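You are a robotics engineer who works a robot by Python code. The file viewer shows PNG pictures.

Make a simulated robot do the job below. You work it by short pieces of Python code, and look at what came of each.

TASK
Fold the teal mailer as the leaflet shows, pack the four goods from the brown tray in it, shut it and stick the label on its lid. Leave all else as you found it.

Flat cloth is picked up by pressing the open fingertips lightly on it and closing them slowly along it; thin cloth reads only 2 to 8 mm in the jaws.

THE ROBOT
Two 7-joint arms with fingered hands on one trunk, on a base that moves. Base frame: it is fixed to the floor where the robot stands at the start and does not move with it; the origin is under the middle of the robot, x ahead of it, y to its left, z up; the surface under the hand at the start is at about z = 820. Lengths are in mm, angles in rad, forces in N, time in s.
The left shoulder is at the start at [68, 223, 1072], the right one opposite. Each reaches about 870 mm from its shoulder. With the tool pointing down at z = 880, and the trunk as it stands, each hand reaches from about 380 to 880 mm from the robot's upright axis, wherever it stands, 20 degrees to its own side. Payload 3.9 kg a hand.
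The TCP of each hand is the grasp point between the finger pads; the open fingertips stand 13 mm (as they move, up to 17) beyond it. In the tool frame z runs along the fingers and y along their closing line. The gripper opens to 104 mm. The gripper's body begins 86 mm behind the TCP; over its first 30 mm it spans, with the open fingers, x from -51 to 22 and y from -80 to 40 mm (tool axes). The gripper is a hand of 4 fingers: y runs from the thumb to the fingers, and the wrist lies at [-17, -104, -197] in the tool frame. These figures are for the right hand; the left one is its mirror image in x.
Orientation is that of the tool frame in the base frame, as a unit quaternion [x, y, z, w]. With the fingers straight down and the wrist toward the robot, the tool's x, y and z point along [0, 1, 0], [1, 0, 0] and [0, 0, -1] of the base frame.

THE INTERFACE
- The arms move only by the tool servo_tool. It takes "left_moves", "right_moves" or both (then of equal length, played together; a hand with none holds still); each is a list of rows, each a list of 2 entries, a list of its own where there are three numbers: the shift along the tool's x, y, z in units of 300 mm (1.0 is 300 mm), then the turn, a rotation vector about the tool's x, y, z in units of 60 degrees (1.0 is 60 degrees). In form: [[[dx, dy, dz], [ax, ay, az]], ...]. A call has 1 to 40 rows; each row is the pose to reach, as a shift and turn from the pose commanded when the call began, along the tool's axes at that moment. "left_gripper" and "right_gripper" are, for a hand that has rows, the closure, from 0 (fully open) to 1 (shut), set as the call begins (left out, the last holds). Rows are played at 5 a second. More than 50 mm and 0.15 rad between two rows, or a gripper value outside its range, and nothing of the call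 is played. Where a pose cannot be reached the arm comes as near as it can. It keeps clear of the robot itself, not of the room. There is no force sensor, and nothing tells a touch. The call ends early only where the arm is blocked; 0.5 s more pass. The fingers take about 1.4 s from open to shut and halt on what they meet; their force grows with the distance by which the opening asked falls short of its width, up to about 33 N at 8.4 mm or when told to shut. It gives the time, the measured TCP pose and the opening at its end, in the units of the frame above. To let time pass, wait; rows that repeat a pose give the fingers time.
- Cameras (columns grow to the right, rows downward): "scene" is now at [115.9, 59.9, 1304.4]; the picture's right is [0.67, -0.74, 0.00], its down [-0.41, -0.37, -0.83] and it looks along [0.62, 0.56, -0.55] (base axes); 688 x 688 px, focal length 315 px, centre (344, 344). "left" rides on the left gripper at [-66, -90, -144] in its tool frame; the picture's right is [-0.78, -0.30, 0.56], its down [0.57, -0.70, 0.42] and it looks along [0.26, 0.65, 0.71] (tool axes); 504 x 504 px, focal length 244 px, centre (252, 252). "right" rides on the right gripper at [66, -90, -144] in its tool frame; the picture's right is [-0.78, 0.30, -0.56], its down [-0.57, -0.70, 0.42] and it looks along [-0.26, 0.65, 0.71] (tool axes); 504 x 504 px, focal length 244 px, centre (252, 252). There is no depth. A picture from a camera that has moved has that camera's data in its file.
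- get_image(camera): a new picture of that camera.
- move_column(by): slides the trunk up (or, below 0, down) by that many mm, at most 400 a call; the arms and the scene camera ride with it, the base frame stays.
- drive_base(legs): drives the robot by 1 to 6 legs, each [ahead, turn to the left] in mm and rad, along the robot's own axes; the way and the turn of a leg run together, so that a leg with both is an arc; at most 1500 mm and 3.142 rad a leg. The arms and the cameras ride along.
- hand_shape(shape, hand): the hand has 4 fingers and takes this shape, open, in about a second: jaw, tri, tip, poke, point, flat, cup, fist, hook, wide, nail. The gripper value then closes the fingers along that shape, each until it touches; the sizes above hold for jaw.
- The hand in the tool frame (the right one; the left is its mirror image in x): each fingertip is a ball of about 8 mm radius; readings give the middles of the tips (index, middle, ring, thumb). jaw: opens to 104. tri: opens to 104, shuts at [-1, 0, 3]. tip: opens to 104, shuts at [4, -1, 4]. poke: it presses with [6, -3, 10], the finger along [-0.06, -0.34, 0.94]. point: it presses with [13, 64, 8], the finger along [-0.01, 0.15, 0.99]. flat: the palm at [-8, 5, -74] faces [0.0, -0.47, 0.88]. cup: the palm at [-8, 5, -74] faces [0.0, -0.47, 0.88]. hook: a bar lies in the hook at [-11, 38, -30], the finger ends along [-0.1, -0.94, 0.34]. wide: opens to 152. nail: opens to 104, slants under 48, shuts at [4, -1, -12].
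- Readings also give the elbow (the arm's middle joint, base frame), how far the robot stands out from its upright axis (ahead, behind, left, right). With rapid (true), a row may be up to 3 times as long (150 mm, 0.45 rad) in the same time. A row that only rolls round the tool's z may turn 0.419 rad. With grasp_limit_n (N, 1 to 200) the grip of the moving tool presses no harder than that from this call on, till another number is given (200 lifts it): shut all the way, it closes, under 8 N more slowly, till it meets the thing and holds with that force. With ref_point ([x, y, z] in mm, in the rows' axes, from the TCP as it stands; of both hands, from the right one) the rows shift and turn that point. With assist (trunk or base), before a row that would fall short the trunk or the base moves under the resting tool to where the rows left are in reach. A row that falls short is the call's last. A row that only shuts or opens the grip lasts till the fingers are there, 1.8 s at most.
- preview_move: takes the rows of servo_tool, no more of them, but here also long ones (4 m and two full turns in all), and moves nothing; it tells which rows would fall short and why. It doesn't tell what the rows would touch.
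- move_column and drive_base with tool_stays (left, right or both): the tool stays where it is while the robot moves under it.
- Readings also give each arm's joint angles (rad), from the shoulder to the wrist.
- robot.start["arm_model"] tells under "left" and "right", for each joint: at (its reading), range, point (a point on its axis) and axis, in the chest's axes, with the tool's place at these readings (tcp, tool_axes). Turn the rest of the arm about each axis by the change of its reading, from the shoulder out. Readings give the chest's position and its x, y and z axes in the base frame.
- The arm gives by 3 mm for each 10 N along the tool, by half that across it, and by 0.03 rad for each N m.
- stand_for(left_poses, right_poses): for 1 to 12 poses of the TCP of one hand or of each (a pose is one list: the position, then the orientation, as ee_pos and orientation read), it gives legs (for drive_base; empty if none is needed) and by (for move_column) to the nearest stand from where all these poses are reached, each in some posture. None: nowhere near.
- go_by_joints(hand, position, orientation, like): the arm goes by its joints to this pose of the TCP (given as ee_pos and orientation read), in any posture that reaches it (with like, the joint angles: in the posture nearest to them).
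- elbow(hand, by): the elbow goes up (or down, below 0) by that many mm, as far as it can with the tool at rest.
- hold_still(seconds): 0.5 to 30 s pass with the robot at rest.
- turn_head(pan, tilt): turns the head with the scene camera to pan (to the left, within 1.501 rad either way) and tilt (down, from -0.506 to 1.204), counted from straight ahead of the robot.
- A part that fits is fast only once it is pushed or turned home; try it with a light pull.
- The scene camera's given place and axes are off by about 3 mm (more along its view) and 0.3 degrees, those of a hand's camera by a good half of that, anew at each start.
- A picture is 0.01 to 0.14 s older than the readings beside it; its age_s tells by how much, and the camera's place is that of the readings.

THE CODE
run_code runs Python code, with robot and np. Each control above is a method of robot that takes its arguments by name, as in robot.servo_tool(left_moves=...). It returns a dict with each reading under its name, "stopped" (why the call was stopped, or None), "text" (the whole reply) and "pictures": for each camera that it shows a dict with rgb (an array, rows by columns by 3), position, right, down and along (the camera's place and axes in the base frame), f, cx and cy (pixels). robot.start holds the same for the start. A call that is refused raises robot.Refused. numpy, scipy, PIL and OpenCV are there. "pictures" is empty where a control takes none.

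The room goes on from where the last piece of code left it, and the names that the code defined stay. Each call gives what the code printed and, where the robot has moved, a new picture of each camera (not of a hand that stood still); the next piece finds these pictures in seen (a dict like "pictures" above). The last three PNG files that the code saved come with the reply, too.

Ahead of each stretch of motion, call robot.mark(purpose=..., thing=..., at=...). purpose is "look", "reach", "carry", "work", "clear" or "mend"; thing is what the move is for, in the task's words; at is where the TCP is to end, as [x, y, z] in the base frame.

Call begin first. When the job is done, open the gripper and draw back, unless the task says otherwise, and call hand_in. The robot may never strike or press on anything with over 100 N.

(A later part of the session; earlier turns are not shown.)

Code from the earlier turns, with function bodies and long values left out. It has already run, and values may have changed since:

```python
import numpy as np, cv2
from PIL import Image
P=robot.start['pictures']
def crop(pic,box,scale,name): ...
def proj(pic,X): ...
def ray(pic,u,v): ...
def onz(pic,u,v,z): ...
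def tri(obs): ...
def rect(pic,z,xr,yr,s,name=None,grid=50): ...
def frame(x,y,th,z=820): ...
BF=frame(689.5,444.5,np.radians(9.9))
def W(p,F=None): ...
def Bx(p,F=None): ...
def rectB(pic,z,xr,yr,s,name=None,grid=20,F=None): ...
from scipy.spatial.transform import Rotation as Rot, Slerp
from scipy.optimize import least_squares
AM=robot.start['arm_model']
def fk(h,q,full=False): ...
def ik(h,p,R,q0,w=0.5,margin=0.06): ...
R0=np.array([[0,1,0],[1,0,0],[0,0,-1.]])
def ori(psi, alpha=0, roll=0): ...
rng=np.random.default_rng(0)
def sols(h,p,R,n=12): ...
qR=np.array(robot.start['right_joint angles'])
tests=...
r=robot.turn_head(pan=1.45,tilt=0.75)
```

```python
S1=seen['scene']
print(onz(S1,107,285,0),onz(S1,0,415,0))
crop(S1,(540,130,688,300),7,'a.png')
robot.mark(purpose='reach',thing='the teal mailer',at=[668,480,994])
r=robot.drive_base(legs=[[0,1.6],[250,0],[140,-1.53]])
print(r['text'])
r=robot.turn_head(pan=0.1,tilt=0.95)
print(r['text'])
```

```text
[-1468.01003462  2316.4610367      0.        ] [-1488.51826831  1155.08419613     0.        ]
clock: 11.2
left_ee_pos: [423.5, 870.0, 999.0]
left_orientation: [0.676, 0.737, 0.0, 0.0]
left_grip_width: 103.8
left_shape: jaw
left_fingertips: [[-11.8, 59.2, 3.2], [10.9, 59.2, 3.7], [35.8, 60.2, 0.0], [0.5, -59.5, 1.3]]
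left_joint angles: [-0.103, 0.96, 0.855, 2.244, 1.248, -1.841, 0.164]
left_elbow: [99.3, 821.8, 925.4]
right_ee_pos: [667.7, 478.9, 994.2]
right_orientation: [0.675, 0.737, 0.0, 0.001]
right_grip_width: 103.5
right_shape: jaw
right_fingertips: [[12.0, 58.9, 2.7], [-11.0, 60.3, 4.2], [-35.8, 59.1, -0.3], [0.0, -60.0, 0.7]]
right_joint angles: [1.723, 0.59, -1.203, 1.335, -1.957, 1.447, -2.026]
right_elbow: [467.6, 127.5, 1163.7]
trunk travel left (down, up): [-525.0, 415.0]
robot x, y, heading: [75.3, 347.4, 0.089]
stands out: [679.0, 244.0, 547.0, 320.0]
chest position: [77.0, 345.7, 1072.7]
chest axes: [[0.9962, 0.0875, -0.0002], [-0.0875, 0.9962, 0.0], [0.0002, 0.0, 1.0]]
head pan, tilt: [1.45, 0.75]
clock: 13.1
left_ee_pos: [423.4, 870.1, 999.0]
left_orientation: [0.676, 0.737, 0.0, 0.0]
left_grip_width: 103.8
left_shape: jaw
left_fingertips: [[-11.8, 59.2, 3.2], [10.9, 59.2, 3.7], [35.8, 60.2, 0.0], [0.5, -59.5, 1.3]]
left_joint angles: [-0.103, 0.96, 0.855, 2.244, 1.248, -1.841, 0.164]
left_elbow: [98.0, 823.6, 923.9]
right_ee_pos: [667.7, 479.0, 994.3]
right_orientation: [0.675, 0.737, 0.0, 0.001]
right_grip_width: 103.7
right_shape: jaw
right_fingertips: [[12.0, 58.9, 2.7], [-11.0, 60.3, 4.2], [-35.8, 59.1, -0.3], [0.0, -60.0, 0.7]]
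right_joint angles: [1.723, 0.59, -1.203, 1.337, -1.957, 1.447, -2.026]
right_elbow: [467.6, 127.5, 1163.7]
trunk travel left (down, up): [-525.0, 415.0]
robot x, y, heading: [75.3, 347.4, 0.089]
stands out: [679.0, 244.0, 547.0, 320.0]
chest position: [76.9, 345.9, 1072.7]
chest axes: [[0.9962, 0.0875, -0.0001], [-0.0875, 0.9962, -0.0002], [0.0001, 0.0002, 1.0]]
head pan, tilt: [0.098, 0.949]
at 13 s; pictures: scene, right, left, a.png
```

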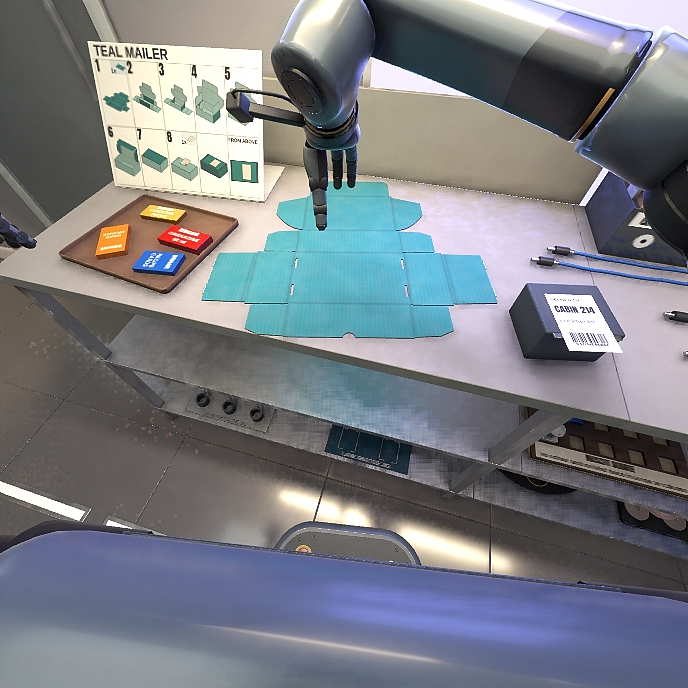

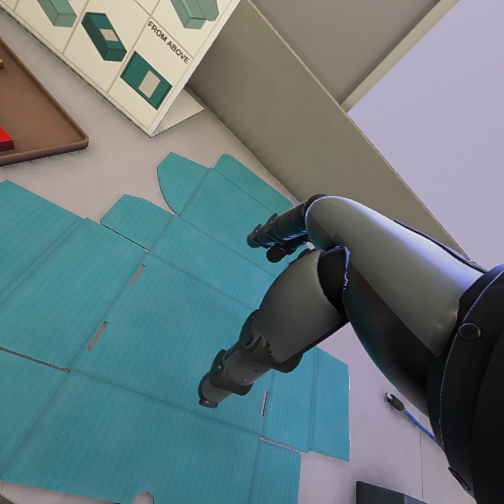

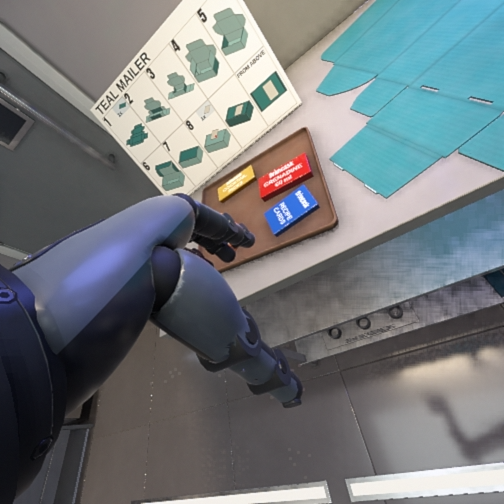

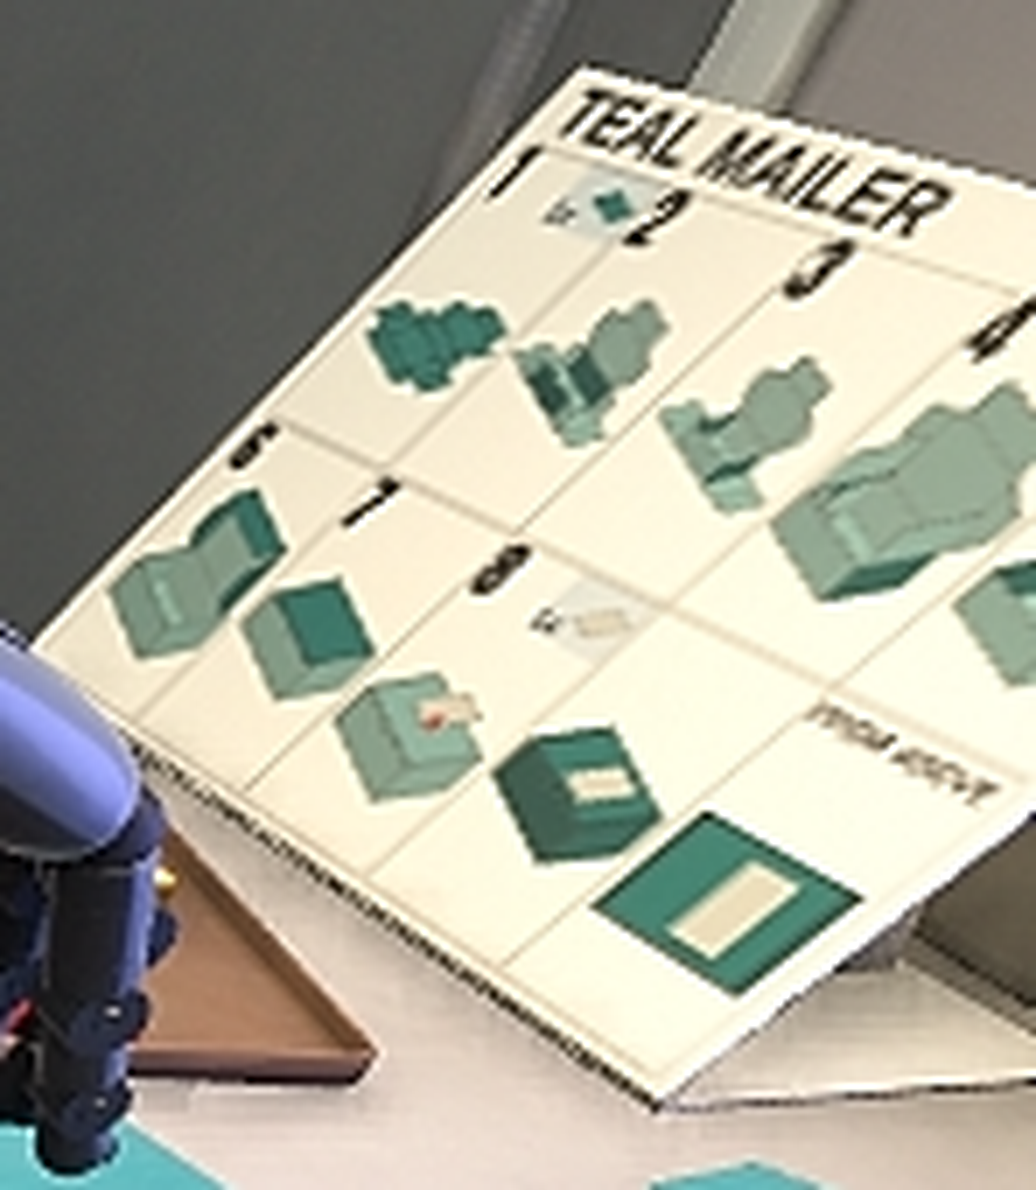

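```python
S2=dict(seen)
sc=S2['scene']
TL,e=tri([(sc,86.5,41),(P['scene'],306.7,197.8),(S2['left'],90,109)]);print(TL,e)
TR,e=tri([(sc,262,50.5),(P['scene'],391,211.5),(P['left'],87,113)]);print(TR,e)
BR,e=tri([(sc,264.5,202),(P['scene'],361,296),(S2['left'],302,102),(S2['right'],151.5,136.5),(S1,634,288.5)]);print(BR,e)
BL,e=tri([(sc,115.5,187),(P['scene'],285,267)]);print(BL,e)
def plane_view(pic,O,U,V,w,h,s):
    a,b=np.meshgrid(np.arange(-5,w+5,1/s),np.arange(-5,h+8,1/s))
    pts=O+a[...,None]*U+b[...,None]*V
    uv=proj(pic,pts).astype(np.float32)
    return cv2.remap(np.ascontiguousarray(pic['rgb']),uv[...,0]-0.5,uv[...,1]-0.5,cv2.INTER_LANCZOS4)
U=(TR-TL);lw=np.linalg.norm(U);U/=lw;V=BR-TR;lh=np.linalg.norm(V);V/=lh;print(lw,lh)
Image.fromarray(plane_view(sc,TL,U,V,lw,lh,3)).save('a.png')
Image.fromarray(plane_view(S2['left'],TL,U,V,lw,lh,3)).save('b.png')
Image.fromarray(plane_view(S2['right'],TL,U,V,lw,lh,3)).save('c.png')
for z in (100,200,300): print([onz(sc,u,v,z).round() for u,v in [(275,550),(305,523),(385,530),(420,563)]])
print('shelf',[onz(sc,u,v,z).round() for u,v,z in [(450,497,0),(165,408,0),(350,367,820)]])
```

```text
[1054.9504468  1122.10660929 1089.69898946] [array([1.9, 1.9]), array([-0.2, -0. ]), array([-1.7, -0.7])]
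[1073.56036404  711.83269878 1086.28575067] [array([-0. ,  1.2]), array([0.3, 0.1]), array([-1.1, -0.5])]
[920.84760371 707.04145451 824.46673963] [array([1. , 0.4]), array([0.5, 0.3]), array([0.4, 0.5]), array([-1.2, -1.1]), array([-0.1, -1.2])]
[ 911.7862884  1127.34640312  830.89211865] [array([-0. , -0.9]), array([-0.3,  0.5])]
410.7099473598303 303.1391392320081
[array([205., 585., 100.]), array([294., 511., 100.]), array([323., 253., 100.]), array([255., 138., 100.])]
[array([205., 566., 200.]), array([286., 499., 200.]), array([312., 262., 200.]), array([251., 157., 200.])]
[array([204., 547., 300.]), array([278., 486., 300.]), array([301., 271., 300.]), array([246., 176., 300.])]
shelf [array([483.,  19.,   0.]), array([ 614., 1234.,    0.]), array([472., 405., 820.])]
at 13 s; pictures: a.png, b.png, c.png
```

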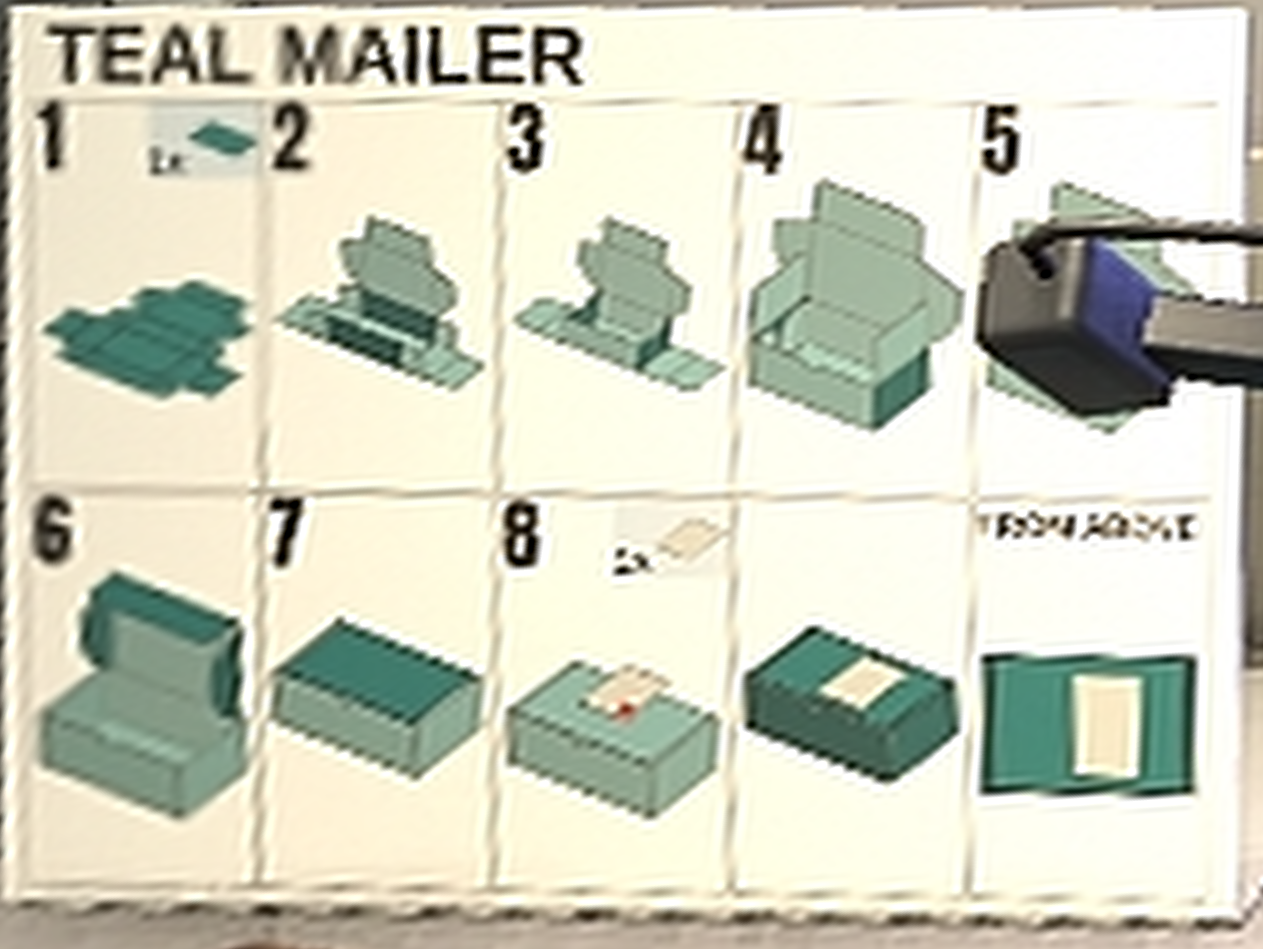

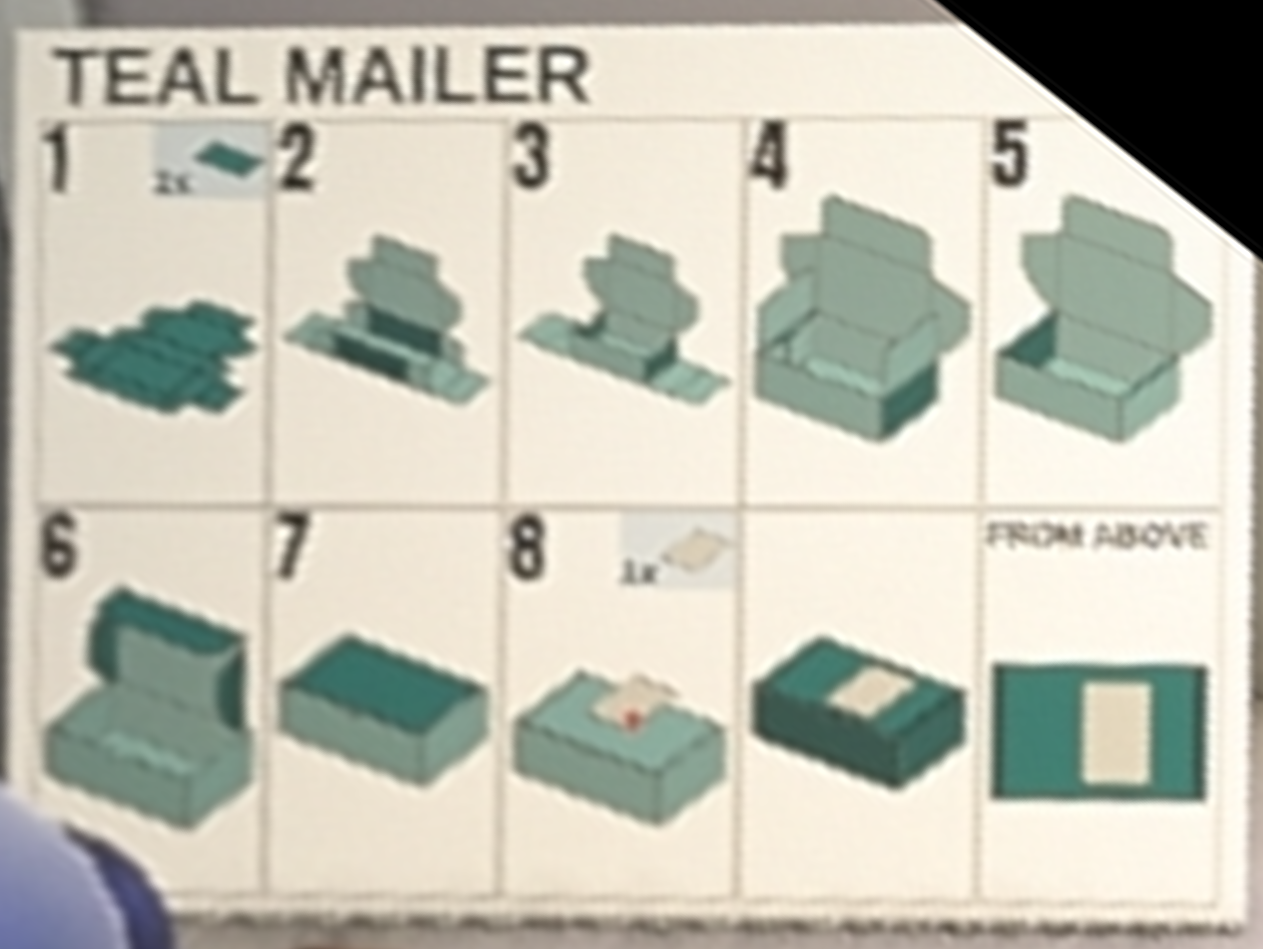

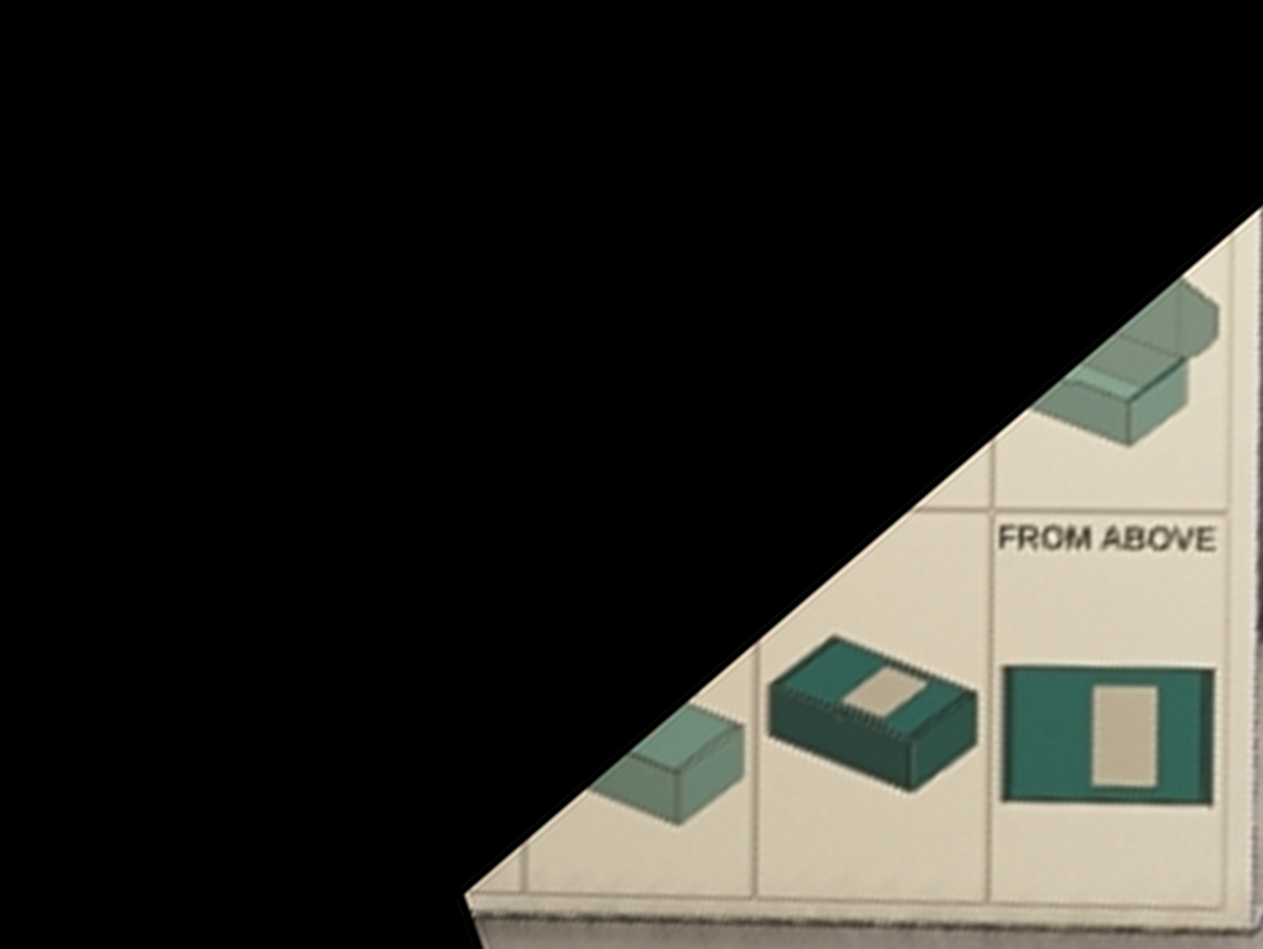

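```python
rectB(S2['right'],1.5,(-180,420),(-320,320),2,'a.png')
rectB(S2['left'],1.5,(-180,420),(-100,620),1.8,'b.png')
rectB(S2['scene'],1.5,(-260,420),(-500,620),1.25,'c.png')
for k in S2: print(k,Bx(S2[k]['position']))
```

```text
scene [-498.86119257    5.04386251  454.7       ]
right [-100.30181956  109.88100378  317.8       ]
left [-282.55224933  405.72040422  322.6       ]
at 13 s; pictures: a.png, b.png, c.png
```

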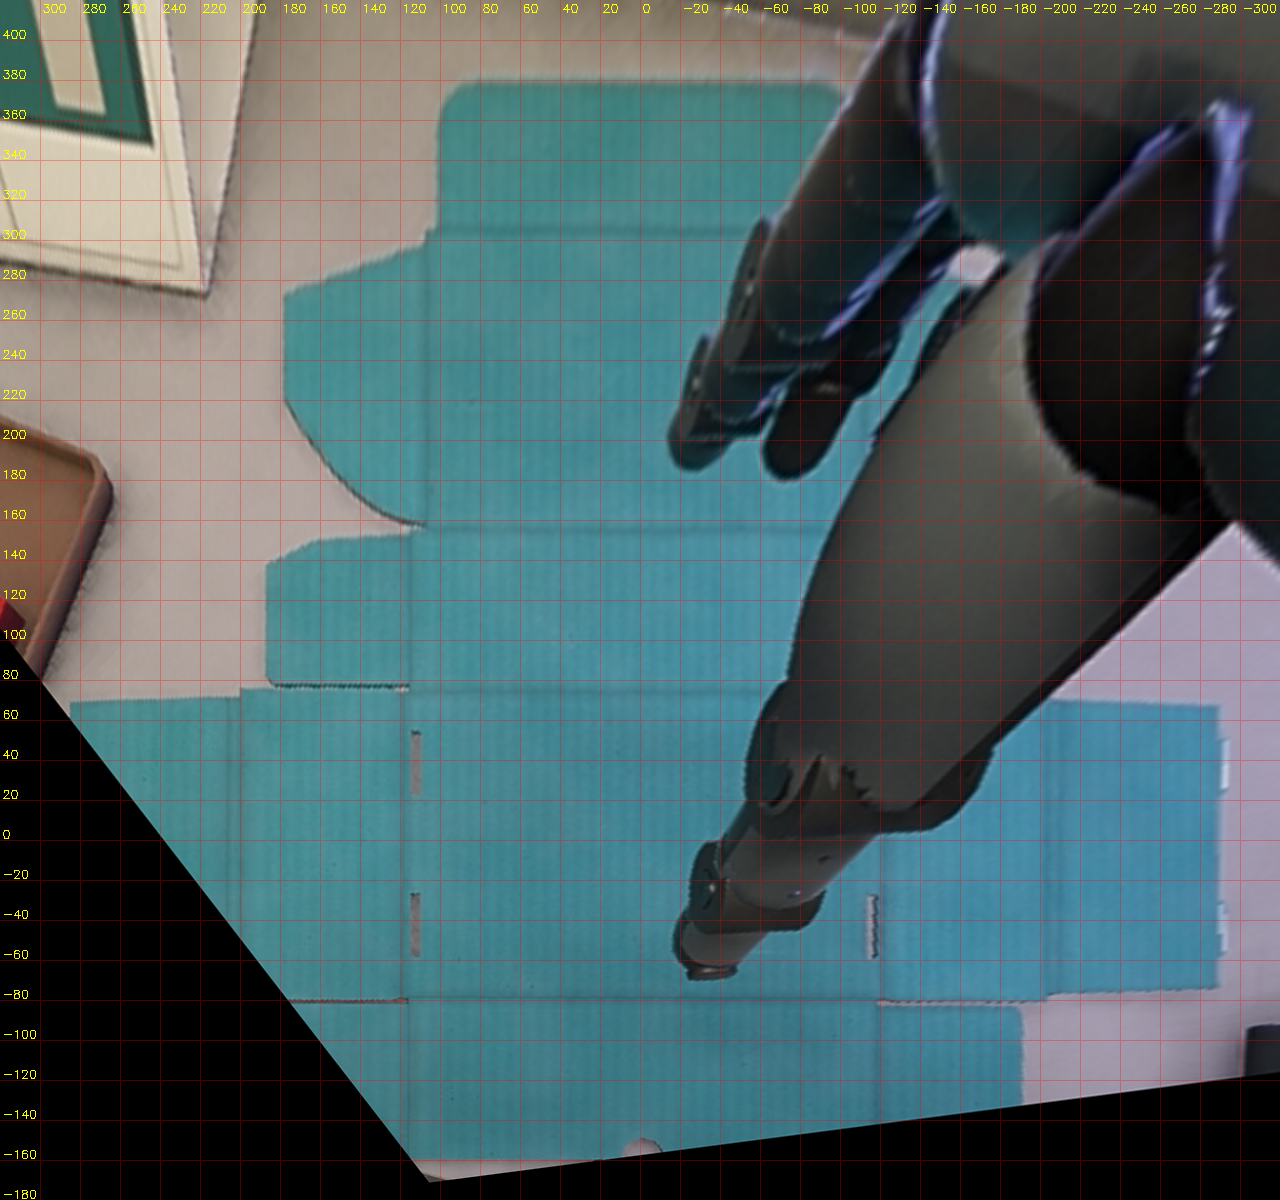

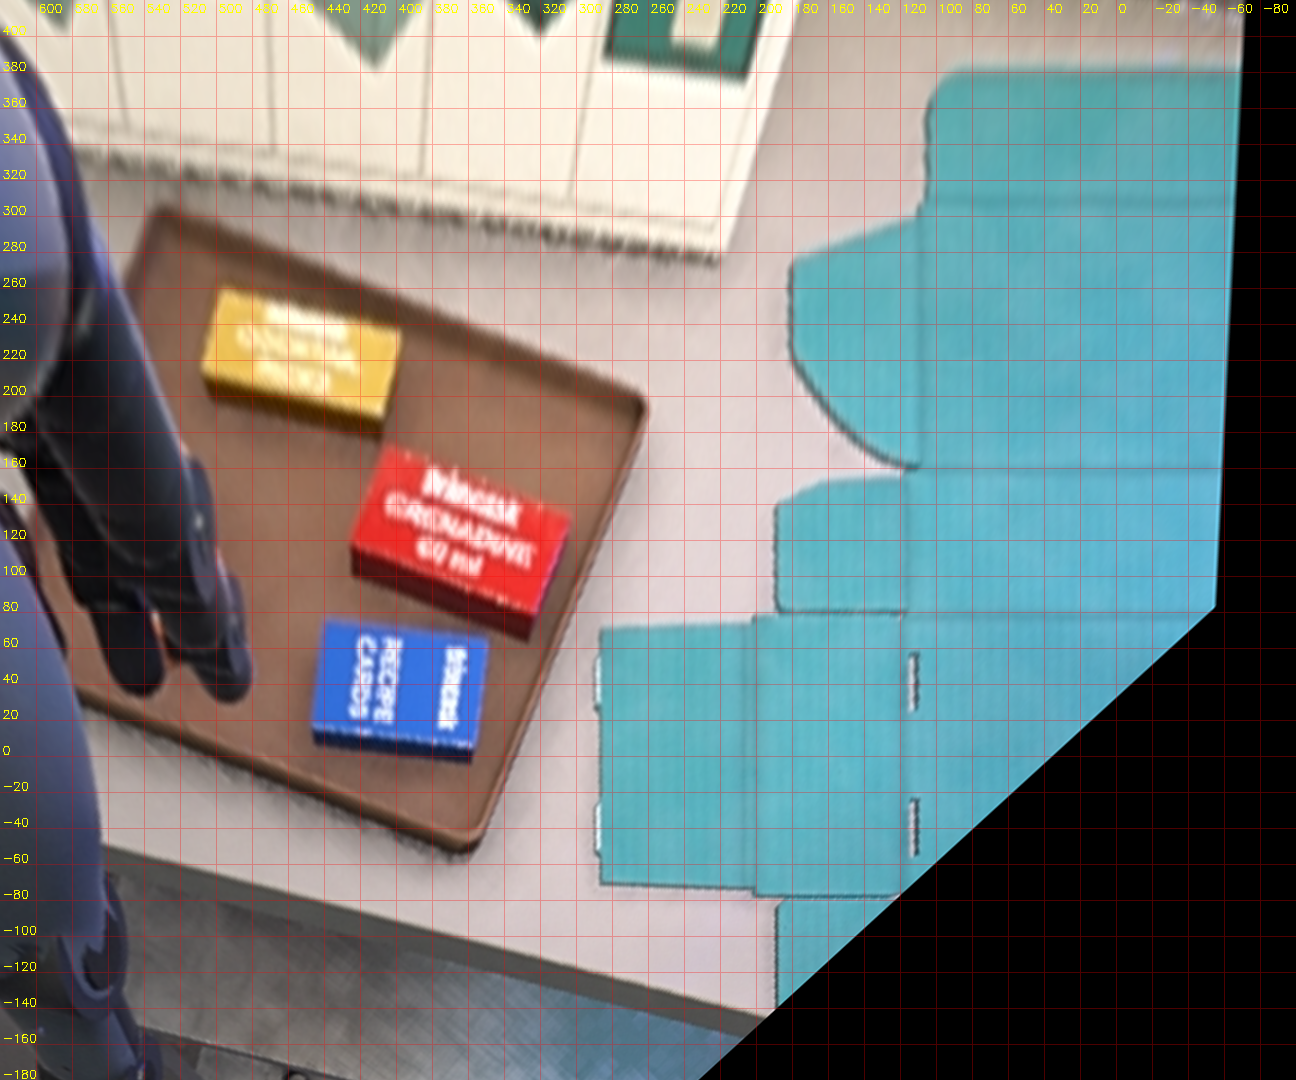

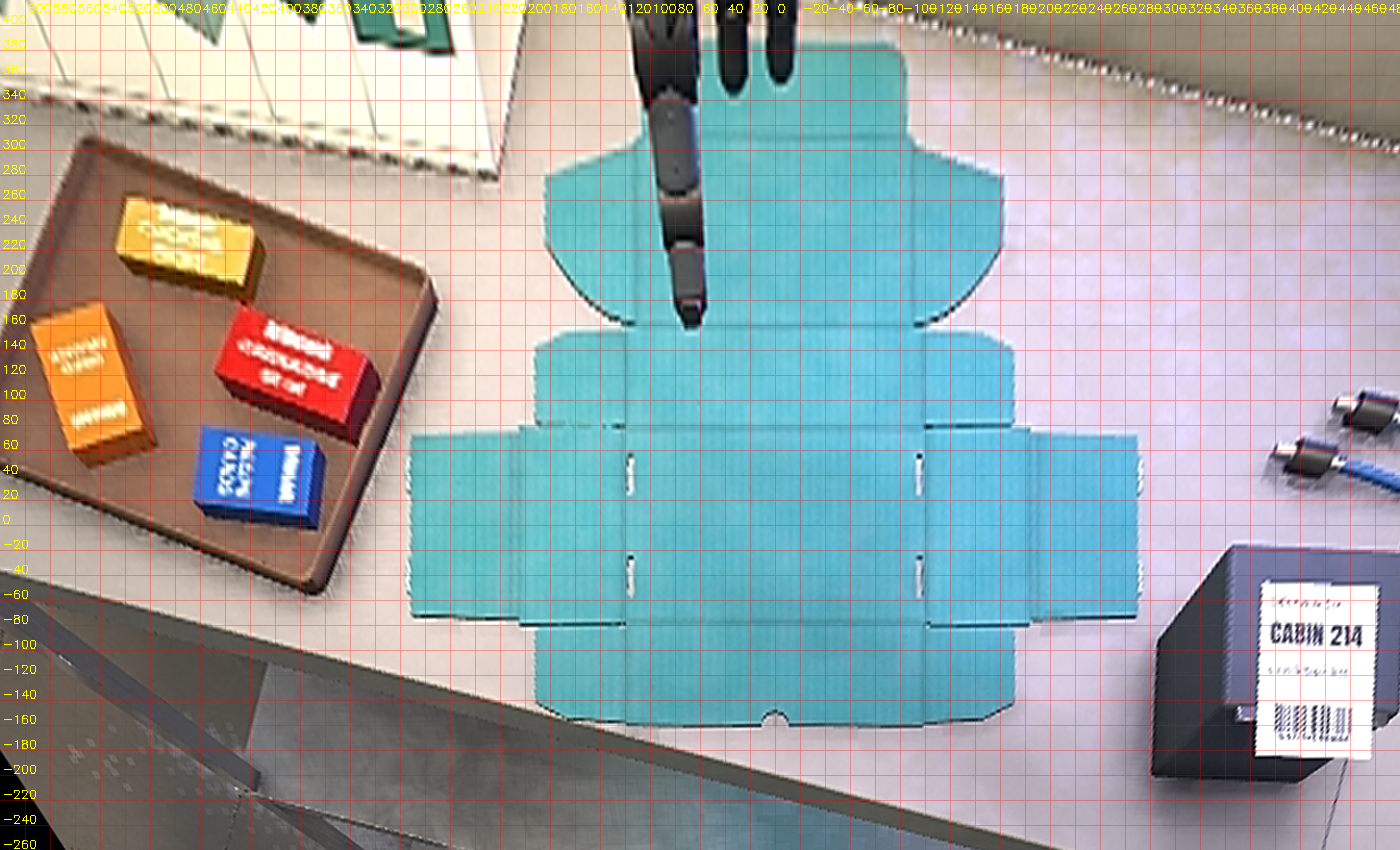

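```python
BF=frame(*W([-1.5,-0.5,0])[:2],np.radians(9.9))
robot.mark(purpose='reach',thing='the teal mailer',at=[787,490,1064])
r=robot.drive_base(legs=[[120,0]])
print(r['stopped'],r['robot x, y, heading'])
r=robot.move_column(by=70)
r=robot.hand_shape(shape='nail',hand='left')
print(r['text'])
```

```text
None [197.5, 354.0, 0.088]
clock: 17.2
left_ee_pos: [543.6, 877.7, 1068.3]
left_orientation: [0.676, 0.737, 0.0, 0.0]
left_grip_width: 98.0
left_shape: nail
left_fingertips: [[-12.3, 58.3, 3.1], [11.1, -4.5, -42.1], [30.7, -7.4, -48.4], [0.5, -59.5, 1.3]]
left_joint angles: [-0.101, 0.96, 0.853, 2.244, 1.248, -1.843, 0.164]
left_elbow: [219.3, 831.4, 992.9]
right_ee_pos: [786.5, 488.2, 1064.3]
right_orientation: [0.675, 0.737, 0.0, 0.001]
right_grip_width: 103.7
right_shape: jaw
right_fingertips: [[12.0, 58.9, 2.7], [-11.0, 60.3, 4.2], [-35.8, 59.1, -0.3], [0.0, -60.0, 0.7]]
right_joint angles: [1.721, 0.588, -1.199, 1.335, -1.958, 1.447, -2.028]
right_elbow: [586.4, 134.0, 1232.5]
trunk travel left (down, up): [-595.0, 345.0]
robot x, y, heading: [197.5, 354.0, 0.088]
stands out: [679.0, 244.0, 547.0, 320.0]
chest position: [194.9, 355.4, 1142.2]
chest axes: [[0.9962, 0.0865, -0.0001], [-0.0865, 0.9962, -0.0001], [0.0001, 0.0001, 1.0]]
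head pan, tilt: [0.098, 0.949]
at 17 s; pictures: scene, right, left
```

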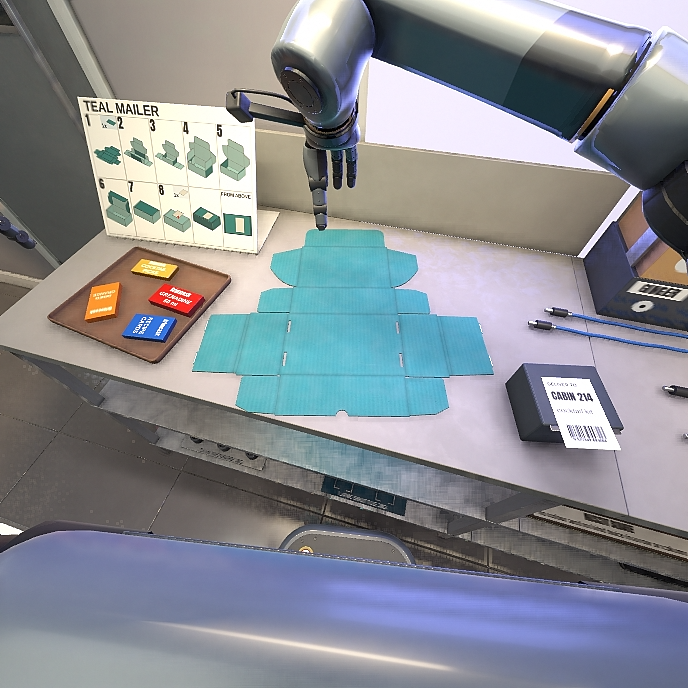

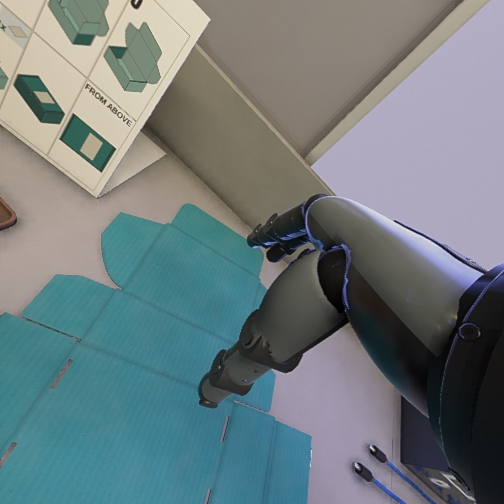

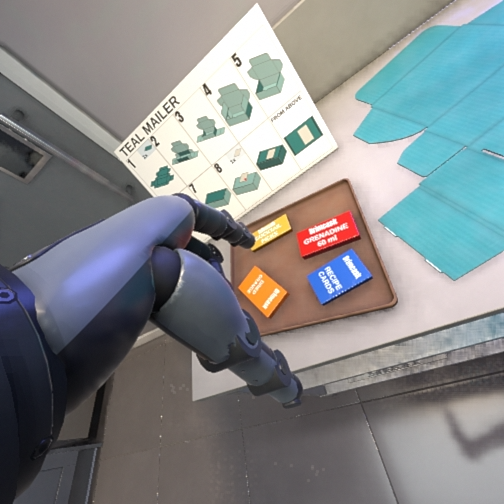

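```python
last=r
CMD={}
def meas(h,r=None):
    r=last if r is None else r
    return np.array(r[h+'_ee_pos'],float),Rot.from_quat(r[h+'_orientation']).as_matrix()
def sync(hs=('left','right')):
    for h in hs: CMD[h]=meas(h)
sync()
def BP(p,psi,al=0,roll=0,tip=(0,0,0),F=None):
    F=BF if F is None else F
    R=F[:3,:3]@ori(psi,al,roll)
    return W(p,F)-R@np.array(tip,float),R
def interp(start,wps,step=40,ang=0.13):
    out=[];a=start
    for b in wps:
        st=b[2] if len(b)>2 else step
        d=np.linalg.norm(b[0]-a[0]);rv=Rot.from_matrix(a[1].T@b[1]).as_rotvec()
        n=max(1,int(np.ceil(max(d/st,np.linalg.norm(rv)/ang)-1e-6)))
        for i in range(1,n+1):
            out.append((a[0]+(b[0]-a[0])*i/n,a[1]@Rot.from_rotvec(rv*i/n).as_matrix()))
        a=b
    return out
def resample(start,path,n):
    pp=[start]+list(path);m=len(path);out=[]
    for i in range(1,n+1):
        t=i*m/n;k=min(int(t),m-1);f=t-k;a,b=pp[k],pp[k+1]
        out.append((a[0]+(b[0]-a[0])*f,a[1]@Rot.from_rotvec(Rot.from_matrix(a[1].T@b[1]).as_rotvec()*f).as_matrix()))
    return out
def torows(h,path):
    p0,R_=CMD[h]
    return [[(R_.T@(p-p0)/300).tolist(),(Rot.from_matrix(R_.T@R).as_rotvec()/np.radians(60)).tolist()] for p,R in path]
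def mk(L,R,stretch=True):
    paths={h:v for h,v in (('left',L),('right',R)) if v is not None}
    n=max(len(v) for v in paths.values())
    for h in paths:
        if len(paths[h])<n:
            paths[h]=resample(CMD[h],paths[h],n) if stretch else list(paths[h])+[paths[h][-1]]*(n-len(paths[h]))
    return paths,n
def preview(L=None,R=None,stretch=True):
    paths,n=mk(L,R,stretch)
    if n>40: paths={h:resample(CMD[h],v,40) for h,v in paths.items()}
    res=robot.preview_move(**{h+'_moves':torows(h,v) for h,v in paths.items()})
    print(res['text'])
def tipsB(h,r=None):
    r=last if r is None else r
    p,R=meas(h,r);return Bx(np.array(r[h+'_fingertips'])@R.T+p)
def status(hs=('left','right')):
    for h in hs:
        p,R=meas(h);e=Rot.from_matrix(R@CMD[h][1].T).as_rotvec()
        print(h,'tcpB',Bx(p).round(1),'errB',((p-CMD[h][0])@BF[:3,:3]).round(1),'rot',(e@BF[:3,:3]).round(3),'w',last[h+'_grip_width'],'q',last[h+'_joint angles'],'elbowB',Bx(last[h+'_elbow']).round())
        print('   tipsB',tipsB(h).round(1).tolist(),'tool',last[h+'_fingertips'])
def go(L=None,R=None,gl=None,gr=None,stretch=True,quiet=False,**kw):
    global last
    paths,n=mk(L,R,stretch)
    for s in range(0,n,40):
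        a={h+'_moves':torows(h,v[s:s+40]) for h,v in paths.items()}
        if s==0:
            if gl is not None:a['left_gripper']=gl
            if gr is not None:a['right_gripper']=gr
        last=robot.servo_tool(**a,**kw)
        for h,v in paths.items(): CMD[h]=v[s:s+40][-1][:2]
        if last['stopped'] or 'short' in last['text']:
            print('STOP',last['stopped'],last['text']);status(paths.keys());sync(paths.keys());return False
    if not quiet: status(paths.keys())
    return True
def P_(h,wps,step=40,ang=0.13): return interp(CMD[h],wps,step,ang)
def chest():
    return np.array(last['chest position']),np.array(last['chest axes']).T
def sim(h,path,q=None,every=3):
    c,Rc=chest();q=np.array(last[h+'_joint angles']) if q is None else q
    for i,(p,R) in enumerate(path):
        q,e=ik(h,Rc.T@(p-c),Rc.T@R,q,w=2)
        if i%every==0 or i==len(path)-1 or e>3:
            pts=fk(h,q,True)[2]@Rc.T+c
            print(i,'e',round(e,1),q.round(2),'elb',Bx(pts[3]).round(),'wr',Bx(pts[5]).round())
    return q
status()
pR=P_('right',[BP((-15,-50,60),80,0)])
pL=P_('left',[BP((-150,60,70),-25,10)])
sim('right',pR);sim('left',pL)
preview(pL,pR)
```

```text
left tcpB [-67.7 452.3 248.3] errB [0. 0. 0.] rot [0. 0. 0.] w 98.0 q [-0.101, 0.96, 0.853, 2.244, 1.248, -1.843, 0.164] elbowB [-395.  462.  173.]
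   tipsB [[-10.7, 435.0, 245.2], [-71.3, 463.8, 290.4], [-72.5, 483.6, 296.7], [-127.0, 458.0, 247.0]] tool [[-12.3, 58.3, 3.1], [11.1, -4.5, -42.1], [30.7, -7.4, -48.4], [0.5, -59.5, 1.3]]
right tcpB [104.6  26.9 244.3] errB [0. 0. 0.] rot [0. 0. 0.] w 103.7 q [1.721, 0.588, -1.199, 1.335, -1.958, 1.447, -2.028] elbowB [-153. -288.  412.]
   tipsB [[164.3, 33.8, 241.7], [163.7, 10.8, 240.2], [160.4, -13.8, 244.7], [44.8, 32.0, 243.5]] tool [[12.0, 58.9, 2.7], [-11.0, 60.3, 4.2], [-35.8, 59.1, -0.3], [0.0, -60.0, 0.7]]
0 e 0.0 [ 1.67  0.65 -1.19  1.43 -1.95  1.37 -2.11] elb [-157. -308.  402.] wr [ -9.  -0. 425.]
3 e 0.0 [ 1.5   0.81 -1.18  1.62 -1.88  1.15 -2.44] elb [-175. -363.  369.] wr [-25. -56. 379.]
6 e 0.0 [ 1.33  0.91 -1.16  1.7  -1.72  0.96 -2.92] elb [-197. -401.  333.] wr [ -28. -103.  333.]
7 e 13.8 [ 1.57  0.99 -1.51  1.77 -1.57  0.72 -2.94] elb [-203. -401.  391.] wr [ -42. -108.  316.]
8 e 30.2 [ 1.69  1.01 -1.7   1.83 -1.57  0.58 -2.94] elb [-206. -397.  417.] wr [ -60. -111.  298.]
9 e 44.8 [ 1.85  0.99 -1.93  1.89 -1.57  0.39 -2.94] elb [-209. -382.  450.] wr [ -77. -118.  277.]
10 e 56.5 [ 2.04  0.9  -2.2   1.93 -1.57  0.14 -2.94] elb [-209. -351.  488.] wr [ -92. -129.  255.]
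11 e 0.1 [ 2.31  0.51 -2.51  1.72 -2.48 -0.51 -1.79] elb [-206. -231.  534.] wr [ -17. -156.  256.]
0 e 0.0 [-0.14  0.89  0.82  2.37  1.23 -1.82  0.21] elb [-406.  453.  157.] wr [-180.  446.  427.]
2 e 22.3 [-1.09  1.34  1.22  2.45  1.6  -1.05  0.35] elb [-511.  491.  348.] wr [-173.  403.  399.]
3 e 41.1 [-1.09  1.41  1.18  2.45  1.64 -1.01  0.36] elb [-492.  495.  358.] wr [-158.  386.  386.]
4 e 58.3 [-1.09  1.51  1.13  2.45  1.65 -0.96  0.39] elb [-469.  498.  371.] wr [-143.  364.  371.]
5 e 73.4 [-1.09  1.62  1.08  2.45  1.65 -0.89  0.44] elb [-440.  498.  386.] wr [-128.  335.  355.]
6 e 86.2 [-1.09  1.77  1.02  2.45  1.6  -0.81  0.53] elb [-403.  493.  404.] wr [-115.  300.  338.]
7 e 95.8 [-1.09  1.95  0.96  2.45  1.49 -0.72  0.7 ] elb [-358.  478.  424.] wr [-106.  254.  319.]
8 e 55.5 [-0.25  2.48 -0.2   2.45 -0.74 -0.1   2.94] elb [-333.  393.  536.] wr [-180.  225.  278.]
9 e 57.5 [-0.49  2.51 -0.01  2.45 -0.75 -0.26  2.94] elb [-300.  386.  524.] wr [-192.  206.  252.]
10 e 59.3 [-0.85  2.51  0.24  2.45 -0.61 -0.48  2.71] elb [-260.  389.  487.] wr [-208.  180.  218.]
left hand would fall short: row 3, 4, 5, 6, 7, 8, 9, 10, 11, 12 (row 3: joint 4 at its end (1 is at the shoulder); short by 18.0 mm and 0.017 rad; the last pose is in reach with the trunk moved by 100.0 mm; with assist the robot looks for a place from which the rows are in reach)
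right hand would fall short: row 8, 9, 10, 11, 12 (row 8: joint 7 at its end (1 is at the shoulder); short by 8.0 mm and 0.052 rad; another posture of the arm reaches the last pose; with assist the robot looks for a place from which the rows are in reach)
left fingertips at the last pose, as now bent (base frame): [[582.0, 451.0, 898.0], [522.0, 491.0, 930.0], [522.0, 511.0, 937.0], [473.0, 493.0, 879.0]]
right fingertips at the last pose, as now bent (base frame): [[669.0, 451.0, 877.0], [692.0, 452.0, 876.0], [716.0, 452.0, 880.0], [681.0, 332.0, 879.0]]
at 17 s; pictures: scene
```

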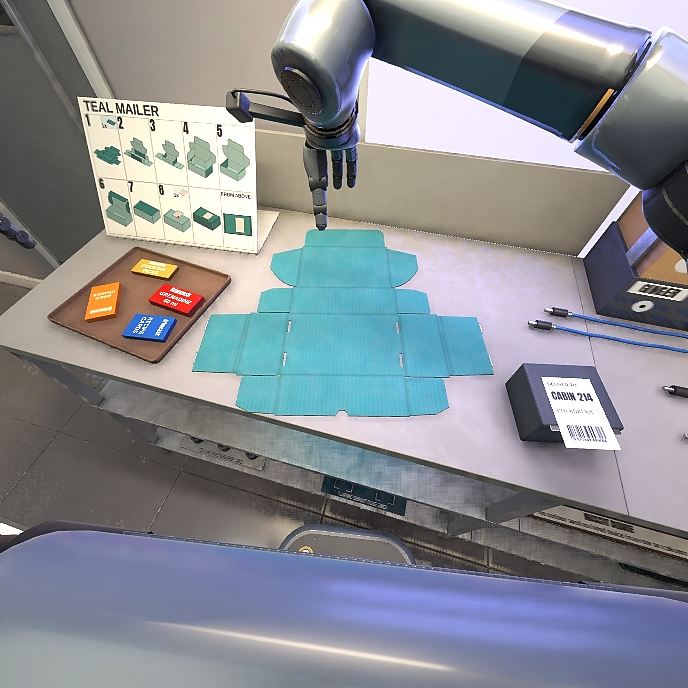

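```python
def manifold(h,pose,n=40,dz=0,dx=0):
    c,Rc=chest();c=c+[0,0,dz]+Rc[:,0]*dx;rg=np.array(AM[h]['range']);out=[]
    for i in range(n):
        q,e=ik(h,Rc.T@(pose[0]-c),Rc.T@pose[1],rng.uniform(rg[:,0],rg[:,1]),0.05,0.02)
        if e<1.5:
            mg=np.minimum(q-rg[:,0],rg[:,1]-q).min()
            out.append((mg,q,Bx(fk(h,q,True)[2][3]@Rc.T+c)))
    return out
keys={'hold':((-15,-50,0),80,0),'hold30':((-15,-50,0),80,30),'fw':((-158,-60,0),30,10),'fw2':((-158,-60,0),30,30),'bear':((116,-190,0),90,20),'dust':((245,-183,0),80,20),'lidup':((20,-100,230),90,30),
'side0':((0,-287,0),90,20),'side1':((0,-110,170),90,10),'side2':((0,-108,30),90,0),'tuck':((60,0,290),30,50)}
for k,(p,psi,al) in keys.items():
    m=manifold('right',BP(p,psi,al),50)
    print(k,len(m))
    for sg in (1,-1):
        mm=sorted([x for x in m if x[1][5]*sg>0 and x[1][2]<0.3],key=lambda x:-x[0])[:2]
        for x in mm: print('    ',round(x[0],2),x[1].round(2),x[2].round())
print('left')
for k in ('hold','side2'):
    p,psi,al=keys[k]
    m=manifold('left',BP((p[0],-p[1],p[2]),-psi,al),50)
    for sg in (1,-1):
        mm=sorted([x for x in m if x[1][5]*sg>0 and x[1][2]>-0.3],key=lambda x:-x[0])[:2]
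        for x in mm: print('    ',round(x[0],2),x[1].round(2),x[2].round())
```

```text
hold 35
     0.81 [ 1.4   0.95 -1.76  1.65 -0.94  0.55  2.16] [-202. -408.  338.]
     0.73 [ 1.23  0.95 -1.52  1.62 -1.16  0.67  2.27] [-212. -417.  301.]
     0.57 [ 0.48  0.48 -0.61  1.94  1.06 -1.41 -0.52] [-295. -350.  103.]
     0.56 [ 0.56  0.6  -0.71  1.96  1.15 -1.29 -0.46] [-283. -377.  129.]
hold30 31
     0.98 [ 0.34  0.61 -0.55  1.53 -1.32  1.    1.78] [-339. -387.  102.]
     0.95 [ 0.48  0.81 -0.82  1.56 -1.02  0.8   1.69] [-318. -424.  146.]
     0.6 [ 0.32  0.64 -0.5   1.92  1.61 -0.99 -0.94] [-347. -395.  104.]
     0.59 [ 0.44  0.82 -0.67  1.92  1.79 -0.8  -0.97] [-326. -430.  147.]
fw 17
     0.04 [-0.45  0.26 -0.35  2.47 -2.82  1.18  2.87] [-564. -279.   57.]
     0.03 [-0.48  0.21 -0.35  2.47 -2.83  1.18  2.82] [-571. -263.   58.]
     0.05 [-0.79 -0.27 -0.83  2.47 -0.25 -1.2  -0.54] [-605. -101.  107.]
     0.04 [-0.73 -0.18 -0.82  2.47 -0.23 -1.2  -0.45] [-604. -127.   94.]
fw2 16
     0.17 [-0.97 -0.15 -0.34  2.34 -2.28  0.77  1.84] [-654. -131.  130.]
     0.17 [-0.94 -0.1  -0.34  2.34 -2.28  0.74  1.9 ] [-656. -147.  124.]
     0.12 [ 1.16  1.11 -2.25  2.39 -0.88 -1.14  2.11] [-260. -460.  293.]
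     0.12 [-0.06  1.07 -1.13  2.39 -0.84 -0.66  1.38] [-473. -470.  159.]
bear 37
     0.73 [ 1.21  0.77 -1.75  0.77 -0.13  1.23  1.14] [-192. -380.  269.]
     0.69 [ 1.13  0.75 -1.55  0.72 -0.32  1.26  1.19] [-196. -379.  252.]
     0.69 [ 0.99  0.73 -0.85  0.99  2.17 -1.32 -1.48] [-208. -384.  233.]
     0.68 [ 0.97  0.71 -0.8   1.    2.12 -1.33 -1.46] [-209. -383.  227.]
dust 0
lidup 25
     0.94 [ 1.08  1.15 -1.06  1.57 -0.51  1.06  1.75] [-259. -462.  310.]
     0.93 [ 1.14  1.18 -1.15  1.59 -0.44  1.03  1.71] [-260. -463.  325.]
     0.55 [ 0.71  0.66 -0.17  1.83  1.88 -1.45 -0.71] [-252. -395.  176.]
     0.54 [ 0.94  1.08 -0.59  1.8   2.32 -1.12 -0.91] [-263. -460.  282.]
side0 31
     0.83 [ 0.99  1.26 -1.56  1.28 -0.31  1.17  1.08] [-294. -483.  297.]
     0.74 [ 0.73  1.18 -1.12  1.22 -0.59  1.26  1.23] [-311. -481.  251.]
     0.62 [ 0.59  1.13 -0.64  1.49  2.24 -1.31 -1.48] [-324. -481.  233.]
     0.57 [ 0.46  0.98 -0.39  1.51  2.04 -1.44 -1.39] [-333. -464.  189.]
side1 29
     0.88 [ 1.17  1.16 -1.14  1.63 -0.86  1.09  1.98] [-253. -458.  326.]
     0.88 [ 1.17  1.16 -1.14  1.63 -0.86  1.09  1.97] [-253. -458.  326.]
     0.57 [ 1.06  1.14 -0.82  1.94  2.08 -1.12 -0.74] [-260. -462.  312.]
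     0.57 [ 1.    1.1  -0.74  1.95  2.03 -1.17 -0.72] [-260. -460.  295.]
side2 25
     0.96 [ 1.18  1.04 -1.42  1.56 -1.    0.9   1.93] [-231. -437.  305.]
     0.95 [ 0.98  0.97 -1.12  1.53 -1.22  1.06  2.01] [-242. -435.  258.]
     0.63 [ 1.56  1.07 -1.71  1.88  2.22 -0.68 -0.93] [-217. -419.  389.]
     0.61 [ 1.36  1.09 -1.49  1.9   2.03 -0.78 -0.83] [-227. -435.  350.]
tuck 28
     0.2 [ 0.7   0.68 -0.41  2.16 -2.67  0.85 -2.58] [-255. -396.  172.]
     0.19 [ 0.73  0.72 -0.44  2.16 -2.67  0.84 -2.52] [-252. -404.  184.]
     0.31 [ 1.94  1.16 -2.03  2.2  -0.39 -0.77  2.36] [-248. -416.  469.]
     0.28 [ 1.3   1.14 -1.38  2.23 -0.22 -0.76  1.8 ] [-241. -448.  344.]
left
     0.15 [ 0.19 -0.06 -0.12  2.03  0.57 -1.86 -0.87] [-331.  184.   44.]
     0.4 [ 0.32  0.64 -0.24  2.03  1.28 -1.61 -0.74] [-280.  363.  109.]
     0.02 [ 2.07 -0.38  2.54  1.67 -1.24 -1.6  -2.38] [-194.   -3.  389.]
at 17 s; pictures: none, as the robot has not moved
```

```python
keys={'hold':((-15,-50,0),80,0),'fw':((-158,-60,0),20,0),'fw20':((-158,-60,0),30,20),'fw45':((-158,-90,0),45,30),'fwend':((-45,-60,70),30,20),'bear':((130,-190,0),90,20),'bear70':((130,-190,0),70,20),'dust':((225,-183,0),60,10),
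'side0':((0,-287,0),90,20),'side1':((0,-110,170),90,10)}
for dx,dz in ((0,0),(0,80),(-40,0),(-40,50)):
  print('dx,dz',dx,dz)
  for k,(p,psi,al) in keys.items():
    m=manifold('left',BP((p[0],-p[1],p[2]),-psi,al),24,dz,dx)
    mm=sorted([x for x in m if x[1][5]<0 and x[1][4]>0],key=lambda x:-x[0])[:1]
    for x in mm: print('    ',k,round(x[0],2),x[1].round(2),x[2].round())
    if not mm: print('    ',k,'none',len(m))
```

```text
dx,dz 0 0
     hold 0.42 [ 0.26  0.53 -0.38  2.09  1.01 -1.48 -0.52] [-297.  337.   84.]
     fw none 9
     fw20 none 3
     fw45 none 13
     fwend none 14
     bear 0.68 [ 0.76  0.93 -0.64  1.14  2.13 -1.32 -1.44] [-196.  390.  221.]
     bear70 0.82 [ 0.39  0.76 -0.17  1.51  1.63 -1.19 -1.01] [-262.  388.  142.]
     dust 1.08 [ 0.88  0.87 -0.76  1.13  1.78 -0.93 -0.87] [-173.  367.  231.]
     side0 0.62 [ 0.19  1.25 -0.26  1.6   2.25 -1.33 -1.49] [-324.  476.  231.]
     side1 0.44 [ 0.91  1.48 -0.73  2.08  2.23 -1.03 -0.8 ] [-259.  465.  348.]
dx,dz 0 80
     hold 0.56 [ 0.21  0.57 -0.5   1.95  0.99 -1.27 -0.62] [-311.  345.  162.]
     fw none 11
     fw20 0.13 [-0.89  0.11 -0.59  2.39  0.02 -0.59 -0.35] [-631.  220.  201.]
     fw45 0.09 [-0.87  0.04 -0.21  2.43  0.98 -0.85 -1.16] [-623.  212.  193.]
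     fwend 0.16 [-0.47 -0.16 -0.42  2.35  0.06 -1.03 -0.4 ] [-517.  160.  135.]
     bear 0.69 [ 0.81  0.79 -0.76  0.86  2.17 -1.31 -1.65] [-178.  355.  284.]
     bear70 0.82 [ 0.54  0.94 -0.63  1.3   2.04 -0.9  -1.29] [-239.  407.  265.]
     dust 0.84 [ 0.83  0.67 -0.65  0.88  1.69 -0.93 -1.07] [-168.  326.  273.]
     side0 0.65 [ 0.2   1.05 -0.3   1.44  2.09 -1.35 -1.59] [-317.  450.  261.]
     side1 0.45 [ 0.35  0.89 -0.2   2.06  1.64 -1.41 -0.73] [-275.  415.  240.]
dx,dz -40 0
     hold 0.56 [ 0.41  0.62 -0.46  1.95  1.12 -1.37 -0.52] [-297.  352.  113.]
     fw none 11
     fw20 none 13
     fw45 0.02 [-0.58  0.94 -0.47  2.49  0.17 -0.3   0.26] [-554.  444.  168.]
     fwend 0.11 [-0.11  0.19 -0.41  2.4   0.11 -1.22  0.06] [-456.  262.   35.]
     bear 0.53 [ 0.89  0.71 -0.48  0.81  1.91 -1.48 -1.5 ] [-199.  337.  217.]
     bear70 0.27 [ 0.73  0.07  0.65  1.23  0.71 -1.74 -1.32] [-230.  207.  125.]
     dust 0.69 [ 1.01  0.64 -0.6   0.72  1.66 -1.06 -1.04] [-177.  304.  235.]
     side0 0.49 [ 0.29  0.99 -0.12  1.46  1.98 -1.51 -1.4 ] [-334.  442.  178.]
     side1 0.59 [ 0.77  1.22 -0.51  1.92  2.01 -1.23 -0.74] [-268.  445.  282.]
dx,dz -40 50
     hold 0.64 [ 0.37  0.61 -0.52  1.87  1.09 -1.27 -0.59] [-307.  350.  155.]
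     fw none 14
     fw20 0.1 [-0.77 -0.01 -0.56  2.41  0.03 -0.77 -0.39] [-638.  195.  144.]
     fw45 0.19 [-0.54  0.91 -0.56  2.32  0.02 -0.17  0.36] [-549.  437.  205.]
     fwend 0.2 [-0.24  0.02 -0.39  2.31  0.08 -1.1  -0.15] [-495.  216.   85.]
     bear 0.43 [ 0.96  0.51 -0.18  0.47  1.57 -1.56 -1.7 ] [-180.  285.  264.]
     bear70 0.91 [ 0.59  0.75 -0.39  1.17  1.78 -1.1  -1.22] [-257.  372.  214.]
     dust none 0
     side0 0.43 [ 0.28  0.82 -0.05  1.35  1.81 -1.58 -1.48] [-331.  413.  192.]
     side1 0.6 [ 0.7   1.19 -0.55  1.92  1.96 -1.17 -0.8 ] [-273.  445.  314.]
at 17 s; pictures: none, as the robot has not moved
```

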